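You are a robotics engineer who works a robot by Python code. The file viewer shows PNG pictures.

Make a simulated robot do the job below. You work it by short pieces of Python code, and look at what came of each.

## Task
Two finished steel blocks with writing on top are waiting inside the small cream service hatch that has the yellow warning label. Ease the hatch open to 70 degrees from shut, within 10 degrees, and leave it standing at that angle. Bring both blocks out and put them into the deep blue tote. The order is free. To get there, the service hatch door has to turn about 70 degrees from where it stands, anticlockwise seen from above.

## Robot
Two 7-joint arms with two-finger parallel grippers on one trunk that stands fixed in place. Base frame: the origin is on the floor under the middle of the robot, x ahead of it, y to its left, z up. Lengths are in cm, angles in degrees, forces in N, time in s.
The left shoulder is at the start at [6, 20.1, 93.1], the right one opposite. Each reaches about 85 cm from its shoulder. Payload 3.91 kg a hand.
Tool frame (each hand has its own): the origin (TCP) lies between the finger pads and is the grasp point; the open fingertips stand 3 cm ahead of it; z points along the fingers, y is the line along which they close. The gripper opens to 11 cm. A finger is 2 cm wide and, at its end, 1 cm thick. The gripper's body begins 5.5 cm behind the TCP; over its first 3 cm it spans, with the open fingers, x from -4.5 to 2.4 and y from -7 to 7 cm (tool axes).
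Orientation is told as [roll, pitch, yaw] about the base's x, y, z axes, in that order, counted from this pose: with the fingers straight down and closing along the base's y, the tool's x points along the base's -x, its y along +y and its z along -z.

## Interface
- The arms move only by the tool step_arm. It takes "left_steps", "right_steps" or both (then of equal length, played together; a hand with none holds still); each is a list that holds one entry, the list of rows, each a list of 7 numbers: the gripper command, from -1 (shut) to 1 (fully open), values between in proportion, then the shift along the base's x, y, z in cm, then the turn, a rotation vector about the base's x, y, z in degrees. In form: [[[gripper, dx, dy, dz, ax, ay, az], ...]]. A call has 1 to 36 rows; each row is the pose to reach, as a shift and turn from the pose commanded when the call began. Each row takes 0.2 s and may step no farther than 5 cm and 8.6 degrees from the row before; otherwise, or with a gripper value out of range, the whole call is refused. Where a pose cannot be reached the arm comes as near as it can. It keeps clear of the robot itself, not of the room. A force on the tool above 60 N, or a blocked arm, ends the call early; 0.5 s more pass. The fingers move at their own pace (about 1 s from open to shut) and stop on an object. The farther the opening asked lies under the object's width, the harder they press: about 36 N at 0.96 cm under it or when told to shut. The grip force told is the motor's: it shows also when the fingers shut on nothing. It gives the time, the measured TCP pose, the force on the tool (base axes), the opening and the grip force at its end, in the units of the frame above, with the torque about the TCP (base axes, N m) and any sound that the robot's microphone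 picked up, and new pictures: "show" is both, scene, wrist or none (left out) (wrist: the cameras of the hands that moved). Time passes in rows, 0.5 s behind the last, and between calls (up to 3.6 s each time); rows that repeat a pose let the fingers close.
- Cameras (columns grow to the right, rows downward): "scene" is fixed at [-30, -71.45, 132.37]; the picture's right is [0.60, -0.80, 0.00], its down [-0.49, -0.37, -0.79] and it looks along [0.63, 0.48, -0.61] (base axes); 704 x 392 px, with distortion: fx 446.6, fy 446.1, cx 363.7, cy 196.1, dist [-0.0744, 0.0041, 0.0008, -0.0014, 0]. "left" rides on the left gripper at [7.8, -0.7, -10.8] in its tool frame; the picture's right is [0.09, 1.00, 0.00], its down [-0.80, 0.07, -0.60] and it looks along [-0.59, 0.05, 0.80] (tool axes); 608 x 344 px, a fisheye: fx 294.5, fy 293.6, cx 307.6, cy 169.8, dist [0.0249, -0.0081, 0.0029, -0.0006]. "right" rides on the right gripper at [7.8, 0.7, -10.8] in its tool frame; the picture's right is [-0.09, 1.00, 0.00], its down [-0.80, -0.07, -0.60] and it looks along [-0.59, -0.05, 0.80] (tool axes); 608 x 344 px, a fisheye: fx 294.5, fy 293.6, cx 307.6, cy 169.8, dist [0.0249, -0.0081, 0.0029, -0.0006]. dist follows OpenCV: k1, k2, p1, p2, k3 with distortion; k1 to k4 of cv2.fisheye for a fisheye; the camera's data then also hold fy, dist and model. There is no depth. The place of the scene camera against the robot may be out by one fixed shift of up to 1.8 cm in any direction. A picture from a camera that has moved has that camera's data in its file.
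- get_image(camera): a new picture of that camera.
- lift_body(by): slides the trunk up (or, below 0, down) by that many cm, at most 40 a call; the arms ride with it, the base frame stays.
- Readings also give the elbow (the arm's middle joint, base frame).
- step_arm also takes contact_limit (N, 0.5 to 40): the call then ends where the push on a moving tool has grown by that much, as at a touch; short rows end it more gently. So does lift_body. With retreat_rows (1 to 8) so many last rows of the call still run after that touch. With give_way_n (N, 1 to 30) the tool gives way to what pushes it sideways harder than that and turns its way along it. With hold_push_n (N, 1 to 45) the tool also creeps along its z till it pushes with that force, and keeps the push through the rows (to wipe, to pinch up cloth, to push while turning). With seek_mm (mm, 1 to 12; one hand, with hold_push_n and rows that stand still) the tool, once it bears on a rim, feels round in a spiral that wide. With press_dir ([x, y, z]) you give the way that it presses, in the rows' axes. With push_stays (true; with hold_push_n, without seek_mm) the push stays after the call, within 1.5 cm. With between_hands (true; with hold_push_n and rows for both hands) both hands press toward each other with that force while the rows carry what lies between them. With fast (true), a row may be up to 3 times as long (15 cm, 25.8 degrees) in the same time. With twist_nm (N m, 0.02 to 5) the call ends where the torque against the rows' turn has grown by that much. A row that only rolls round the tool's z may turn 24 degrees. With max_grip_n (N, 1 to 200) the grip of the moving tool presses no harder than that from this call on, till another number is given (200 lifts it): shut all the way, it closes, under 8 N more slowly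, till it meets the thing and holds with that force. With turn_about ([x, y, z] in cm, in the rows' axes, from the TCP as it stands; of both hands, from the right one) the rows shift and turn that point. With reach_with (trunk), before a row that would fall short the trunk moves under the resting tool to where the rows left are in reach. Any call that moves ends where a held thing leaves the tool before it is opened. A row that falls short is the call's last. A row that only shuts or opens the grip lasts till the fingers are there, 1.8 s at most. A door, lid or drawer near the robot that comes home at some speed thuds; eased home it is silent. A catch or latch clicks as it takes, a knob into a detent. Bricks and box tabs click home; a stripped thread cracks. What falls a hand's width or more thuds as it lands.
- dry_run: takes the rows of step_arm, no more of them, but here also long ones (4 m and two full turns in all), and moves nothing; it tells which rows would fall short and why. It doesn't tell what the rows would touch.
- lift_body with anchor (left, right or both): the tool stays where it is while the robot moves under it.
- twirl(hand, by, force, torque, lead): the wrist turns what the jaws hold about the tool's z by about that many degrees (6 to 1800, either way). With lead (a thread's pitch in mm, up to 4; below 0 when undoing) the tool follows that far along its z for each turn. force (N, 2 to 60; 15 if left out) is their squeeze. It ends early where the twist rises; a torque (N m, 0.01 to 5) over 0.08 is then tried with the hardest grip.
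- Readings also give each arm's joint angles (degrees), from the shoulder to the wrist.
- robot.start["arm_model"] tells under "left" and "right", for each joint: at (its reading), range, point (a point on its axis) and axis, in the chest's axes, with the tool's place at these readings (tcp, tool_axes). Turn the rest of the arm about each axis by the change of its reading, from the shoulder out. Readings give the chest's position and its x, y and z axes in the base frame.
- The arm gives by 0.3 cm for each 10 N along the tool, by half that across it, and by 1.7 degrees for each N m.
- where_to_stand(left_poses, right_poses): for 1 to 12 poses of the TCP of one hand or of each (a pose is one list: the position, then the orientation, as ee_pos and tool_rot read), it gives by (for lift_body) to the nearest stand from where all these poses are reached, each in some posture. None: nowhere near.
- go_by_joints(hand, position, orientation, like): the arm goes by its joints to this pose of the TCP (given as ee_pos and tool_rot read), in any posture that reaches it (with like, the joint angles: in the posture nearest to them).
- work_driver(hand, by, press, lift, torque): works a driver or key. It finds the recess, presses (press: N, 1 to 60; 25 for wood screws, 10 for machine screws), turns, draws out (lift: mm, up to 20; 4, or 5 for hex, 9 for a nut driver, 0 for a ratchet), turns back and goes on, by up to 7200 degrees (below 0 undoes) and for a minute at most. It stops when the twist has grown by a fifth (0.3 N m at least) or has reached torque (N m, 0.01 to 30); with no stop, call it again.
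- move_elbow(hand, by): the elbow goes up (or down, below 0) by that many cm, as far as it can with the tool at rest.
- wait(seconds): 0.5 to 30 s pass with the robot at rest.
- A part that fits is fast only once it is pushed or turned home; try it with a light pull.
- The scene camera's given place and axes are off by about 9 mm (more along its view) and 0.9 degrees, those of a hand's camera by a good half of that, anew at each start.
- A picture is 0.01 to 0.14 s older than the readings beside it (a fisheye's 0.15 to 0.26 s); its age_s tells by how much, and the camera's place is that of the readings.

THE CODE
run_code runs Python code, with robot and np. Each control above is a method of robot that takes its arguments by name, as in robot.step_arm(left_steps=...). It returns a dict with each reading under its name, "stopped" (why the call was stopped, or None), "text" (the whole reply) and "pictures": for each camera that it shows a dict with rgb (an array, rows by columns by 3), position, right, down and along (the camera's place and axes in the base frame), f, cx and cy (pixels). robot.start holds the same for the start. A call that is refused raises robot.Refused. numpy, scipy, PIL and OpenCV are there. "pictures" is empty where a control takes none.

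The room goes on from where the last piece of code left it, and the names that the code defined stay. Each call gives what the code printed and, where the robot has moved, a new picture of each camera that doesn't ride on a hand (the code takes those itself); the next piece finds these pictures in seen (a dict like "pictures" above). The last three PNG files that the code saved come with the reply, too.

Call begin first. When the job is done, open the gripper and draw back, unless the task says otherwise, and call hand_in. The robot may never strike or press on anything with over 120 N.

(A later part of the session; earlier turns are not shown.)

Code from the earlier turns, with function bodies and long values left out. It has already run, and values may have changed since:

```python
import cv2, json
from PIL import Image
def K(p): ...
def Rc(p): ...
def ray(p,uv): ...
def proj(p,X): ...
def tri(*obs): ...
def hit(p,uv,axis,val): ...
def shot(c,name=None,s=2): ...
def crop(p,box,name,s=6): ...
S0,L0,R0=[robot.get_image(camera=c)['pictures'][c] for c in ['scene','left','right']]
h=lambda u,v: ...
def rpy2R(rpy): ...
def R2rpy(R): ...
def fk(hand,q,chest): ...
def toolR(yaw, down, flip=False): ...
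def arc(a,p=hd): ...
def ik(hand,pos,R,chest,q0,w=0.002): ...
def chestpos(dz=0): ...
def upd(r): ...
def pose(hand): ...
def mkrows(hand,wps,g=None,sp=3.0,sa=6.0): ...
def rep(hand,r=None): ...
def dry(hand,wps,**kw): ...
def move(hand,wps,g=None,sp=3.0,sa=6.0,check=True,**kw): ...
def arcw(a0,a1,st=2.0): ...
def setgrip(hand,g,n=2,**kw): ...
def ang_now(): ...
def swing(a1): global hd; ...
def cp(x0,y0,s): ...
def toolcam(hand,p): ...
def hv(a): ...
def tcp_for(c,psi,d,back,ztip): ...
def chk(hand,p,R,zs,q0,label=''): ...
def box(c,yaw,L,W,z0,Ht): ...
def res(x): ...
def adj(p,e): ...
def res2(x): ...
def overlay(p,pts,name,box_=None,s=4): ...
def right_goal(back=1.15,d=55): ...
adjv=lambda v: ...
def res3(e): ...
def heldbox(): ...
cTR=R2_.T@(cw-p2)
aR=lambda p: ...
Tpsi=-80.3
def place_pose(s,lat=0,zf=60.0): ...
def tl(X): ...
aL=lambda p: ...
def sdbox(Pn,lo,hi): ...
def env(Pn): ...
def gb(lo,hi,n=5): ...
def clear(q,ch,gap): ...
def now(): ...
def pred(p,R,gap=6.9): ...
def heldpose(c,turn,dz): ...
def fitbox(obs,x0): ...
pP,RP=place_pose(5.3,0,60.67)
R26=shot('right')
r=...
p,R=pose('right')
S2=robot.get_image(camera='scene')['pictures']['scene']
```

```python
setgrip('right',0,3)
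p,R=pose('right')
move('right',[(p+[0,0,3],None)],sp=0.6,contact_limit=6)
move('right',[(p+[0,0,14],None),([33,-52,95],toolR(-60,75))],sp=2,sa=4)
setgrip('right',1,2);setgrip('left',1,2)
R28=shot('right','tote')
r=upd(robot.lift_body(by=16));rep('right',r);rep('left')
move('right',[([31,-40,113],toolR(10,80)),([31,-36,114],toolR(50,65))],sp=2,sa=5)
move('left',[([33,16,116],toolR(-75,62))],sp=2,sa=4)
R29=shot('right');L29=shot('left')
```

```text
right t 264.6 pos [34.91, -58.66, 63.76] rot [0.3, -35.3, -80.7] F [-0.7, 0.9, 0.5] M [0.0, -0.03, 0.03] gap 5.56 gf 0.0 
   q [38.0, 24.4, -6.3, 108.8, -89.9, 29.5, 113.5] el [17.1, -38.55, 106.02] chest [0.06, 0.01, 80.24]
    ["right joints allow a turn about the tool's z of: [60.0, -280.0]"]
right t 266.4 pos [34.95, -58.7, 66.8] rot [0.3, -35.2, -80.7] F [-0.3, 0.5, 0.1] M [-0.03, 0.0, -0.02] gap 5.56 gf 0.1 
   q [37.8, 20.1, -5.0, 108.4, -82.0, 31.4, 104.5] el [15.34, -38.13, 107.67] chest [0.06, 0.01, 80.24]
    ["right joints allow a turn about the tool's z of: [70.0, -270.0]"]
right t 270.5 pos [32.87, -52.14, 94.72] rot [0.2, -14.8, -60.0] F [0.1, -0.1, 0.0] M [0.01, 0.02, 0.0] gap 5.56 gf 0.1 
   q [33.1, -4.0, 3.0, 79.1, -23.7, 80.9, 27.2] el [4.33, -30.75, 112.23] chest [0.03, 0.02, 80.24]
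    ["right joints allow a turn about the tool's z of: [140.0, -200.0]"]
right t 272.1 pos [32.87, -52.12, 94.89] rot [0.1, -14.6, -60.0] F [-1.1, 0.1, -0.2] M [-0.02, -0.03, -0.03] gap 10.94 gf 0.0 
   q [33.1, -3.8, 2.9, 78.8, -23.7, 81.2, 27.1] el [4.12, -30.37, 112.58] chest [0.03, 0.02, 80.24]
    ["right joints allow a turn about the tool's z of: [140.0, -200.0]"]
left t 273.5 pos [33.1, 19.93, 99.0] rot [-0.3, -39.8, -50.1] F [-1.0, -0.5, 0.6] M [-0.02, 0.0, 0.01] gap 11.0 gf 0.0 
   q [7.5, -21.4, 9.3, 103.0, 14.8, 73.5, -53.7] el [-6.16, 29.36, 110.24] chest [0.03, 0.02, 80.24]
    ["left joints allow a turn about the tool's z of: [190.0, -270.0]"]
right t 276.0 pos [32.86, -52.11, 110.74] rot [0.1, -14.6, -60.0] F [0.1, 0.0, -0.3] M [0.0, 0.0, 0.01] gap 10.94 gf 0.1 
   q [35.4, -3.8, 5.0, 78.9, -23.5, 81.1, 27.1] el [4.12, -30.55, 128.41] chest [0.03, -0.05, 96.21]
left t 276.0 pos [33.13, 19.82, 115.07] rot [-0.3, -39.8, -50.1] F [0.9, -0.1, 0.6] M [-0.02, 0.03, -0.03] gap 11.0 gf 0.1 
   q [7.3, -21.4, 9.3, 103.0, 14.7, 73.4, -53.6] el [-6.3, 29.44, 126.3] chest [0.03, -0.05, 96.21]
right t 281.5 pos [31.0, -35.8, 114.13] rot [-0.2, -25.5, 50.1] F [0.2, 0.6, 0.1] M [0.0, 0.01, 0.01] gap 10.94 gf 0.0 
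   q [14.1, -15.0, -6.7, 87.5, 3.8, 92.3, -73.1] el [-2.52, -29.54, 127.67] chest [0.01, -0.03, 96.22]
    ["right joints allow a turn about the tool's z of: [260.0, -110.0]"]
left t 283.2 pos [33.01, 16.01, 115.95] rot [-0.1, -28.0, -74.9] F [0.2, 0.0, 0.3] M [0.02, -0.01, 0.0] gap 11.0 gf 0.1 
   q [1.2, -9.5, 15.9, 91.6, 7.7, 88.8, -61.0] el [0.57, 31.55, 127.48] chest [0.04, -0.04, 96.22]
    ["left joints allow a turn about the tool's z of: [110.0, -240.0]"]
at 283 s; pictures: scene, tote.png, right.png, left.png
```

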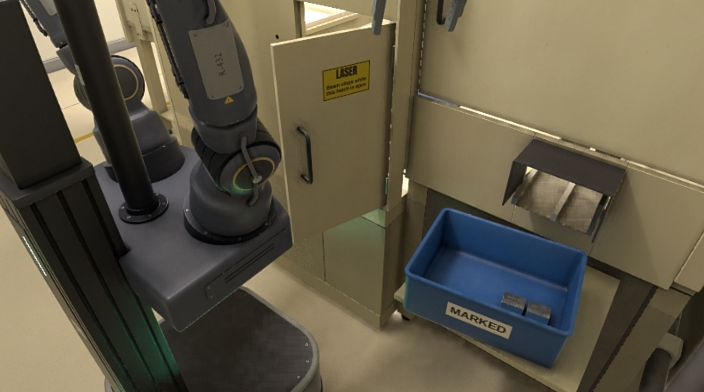

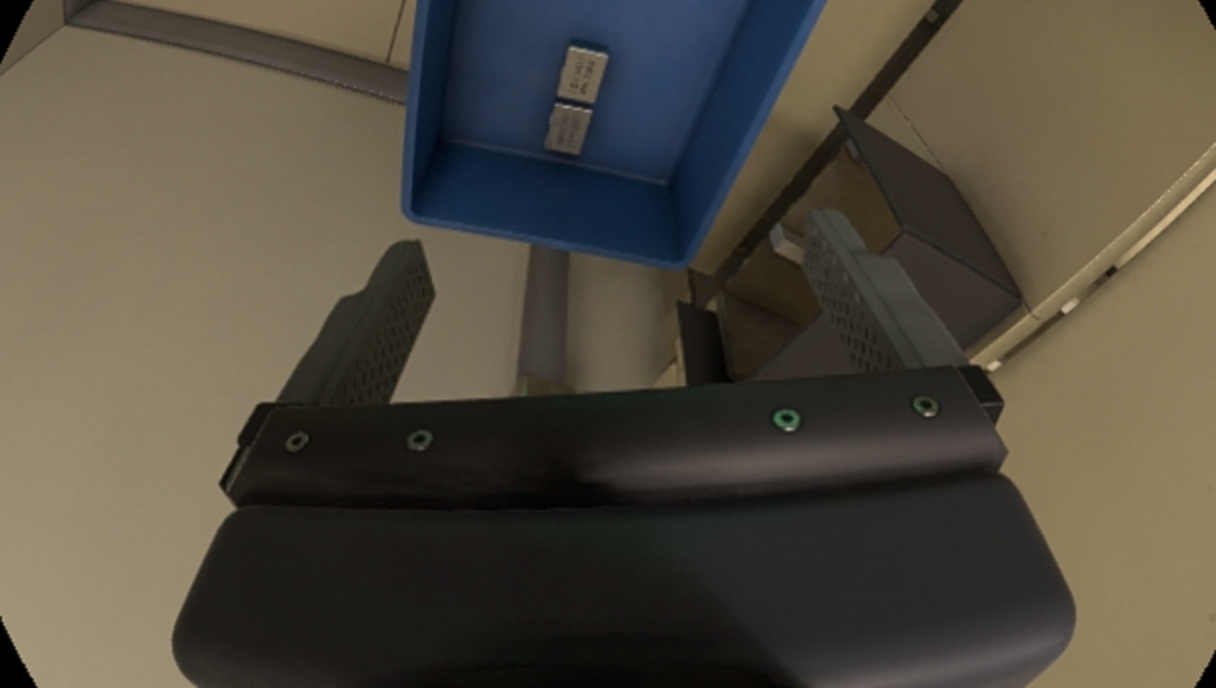

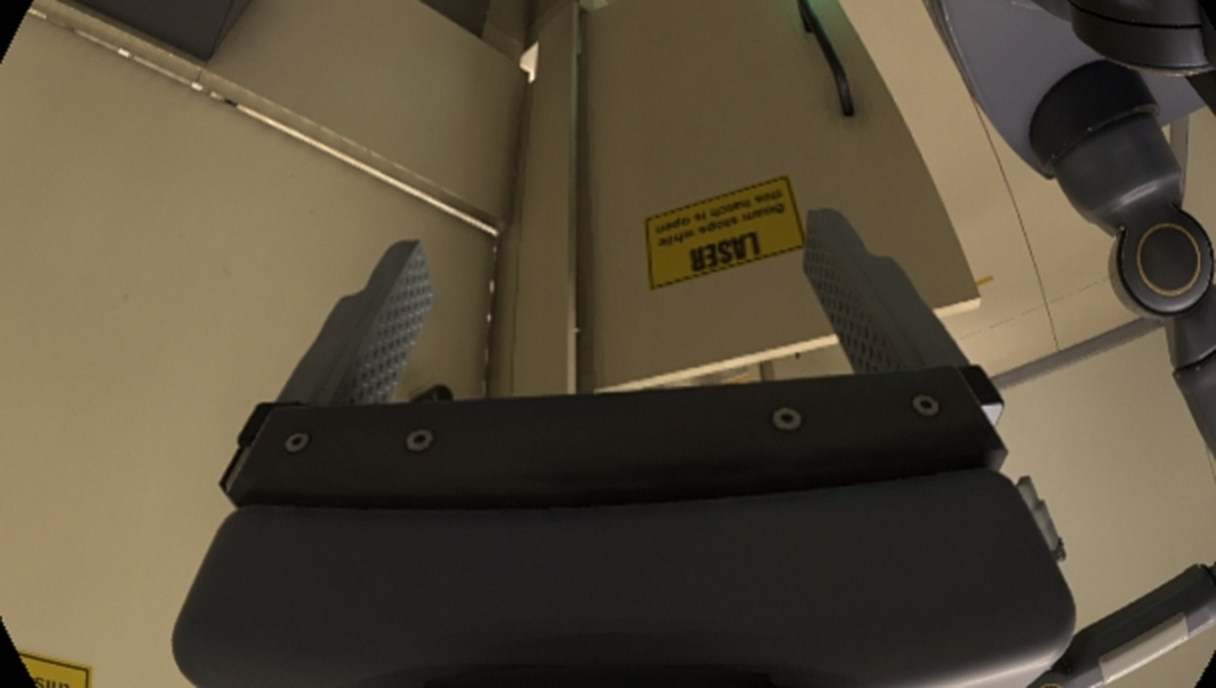

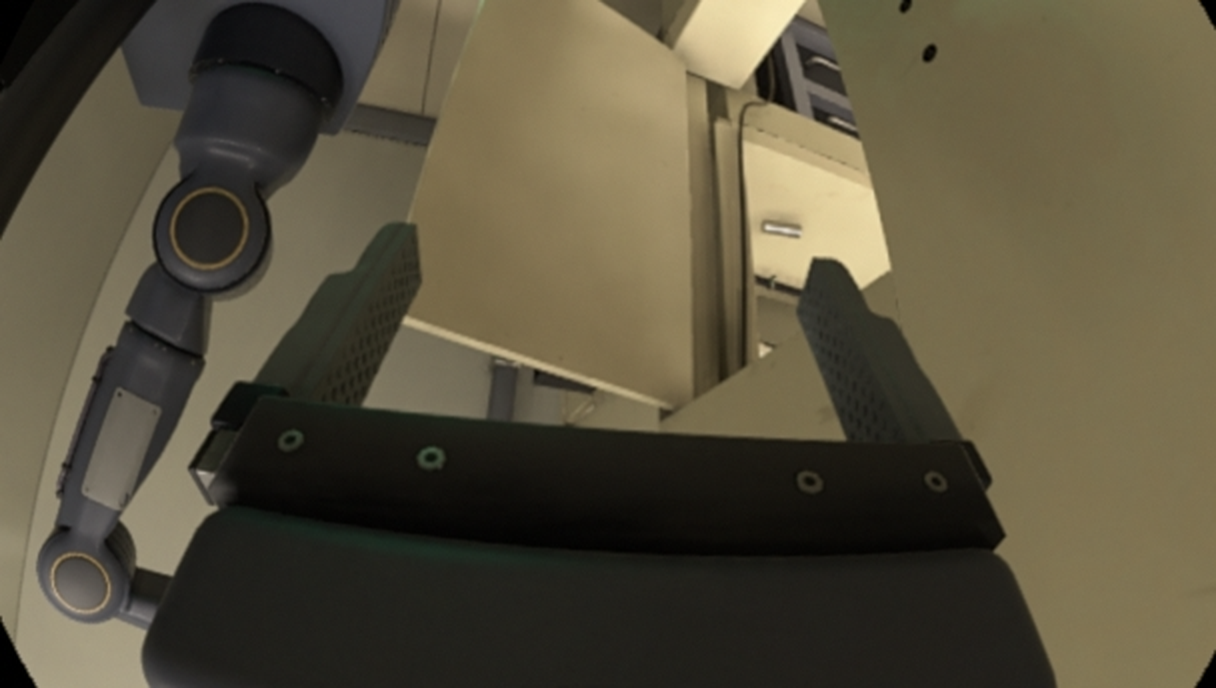

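```python
def ang(a,b): d=b-a; return np.degrees(np.arctan2(d[1],d[0]))%360-90
print('top edge, right cam',ang(hit(aR(R29),h(600,389),2,105.4),hit(aR(R29),h(979,298),2,105.4)))
print('top edge, left cam',ang(hit(aL(L29),h(675,404),2,105.4),hit(aL(L29),h(405,317),2,105.4)))
print('label shut',ang(hit(aR(R0),h(961,326),2,91.3),hit(aR(R0),h(1103,316),2,91.3)),'now',ang(hit(aR(R29),h(644,218),2,91.3),hit(aR(R29),h(789,176),2,91.3)))
upd(robot.wait(seconds=3))
S3=robot.get_image(camera='scene')['pictures']['scene']
Image.fromarray(cv2.resize(((S0['rgb'].astype(float)+S3['rgb'])/2).astype(np.uint8),None,fx=2,fy=2,interpolation=cv2.INTER_CUBIC)).save('blend.png')
rep('left');rep('right')
```

```text
top edge, right cam 70.80113877957285
top edge, left cam 72.37670182566495
label shut -0.5632026170467128 now 69.72495332744356
left t 286.2 pos [33.02, 16.03, 115.95] rot [-0.1, -28.2, -74.6] F [-0.7, -0.2, -1.2] M [-0.04, 0.04, -0.01] gap 11.0 gf 0.2 
   q [1.3, -9.5, 15.8, 91.7, 7.8, 88.7, -61.0] el [0.57, 31.55, 127.48] chest [0.03, -0.03, 96.22]
right t 286.2 pos [31.04, -35.81, 114.12] rot [-0.1, -25.4, 50.0] F [-0.3, -0.2, 0.0] M [0.06, 0.0, 0.01] gap 10.94 gf 0.0 
   q [14.1, -15.0, -6.7, 87.5, 3.8, 92.3, -73.0] el [-2.52, -29.54, 127.67] chest [0.03, -0.03, 96.22]
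at 286 s; pictures: scene, blend.png
```

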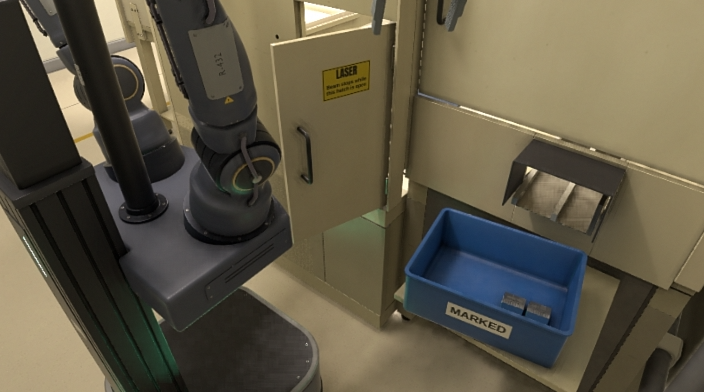

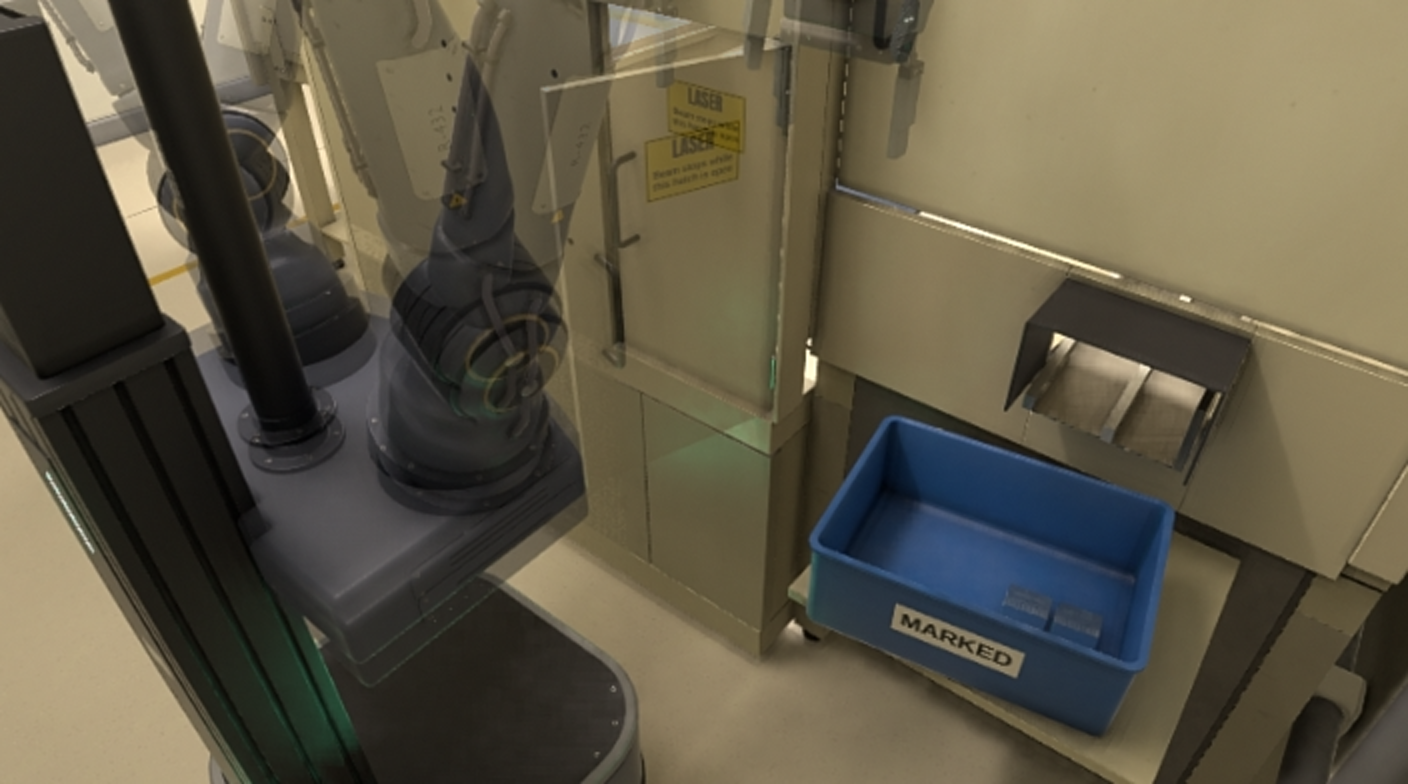

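Request:
hand_in()

```text
Handed in.
```

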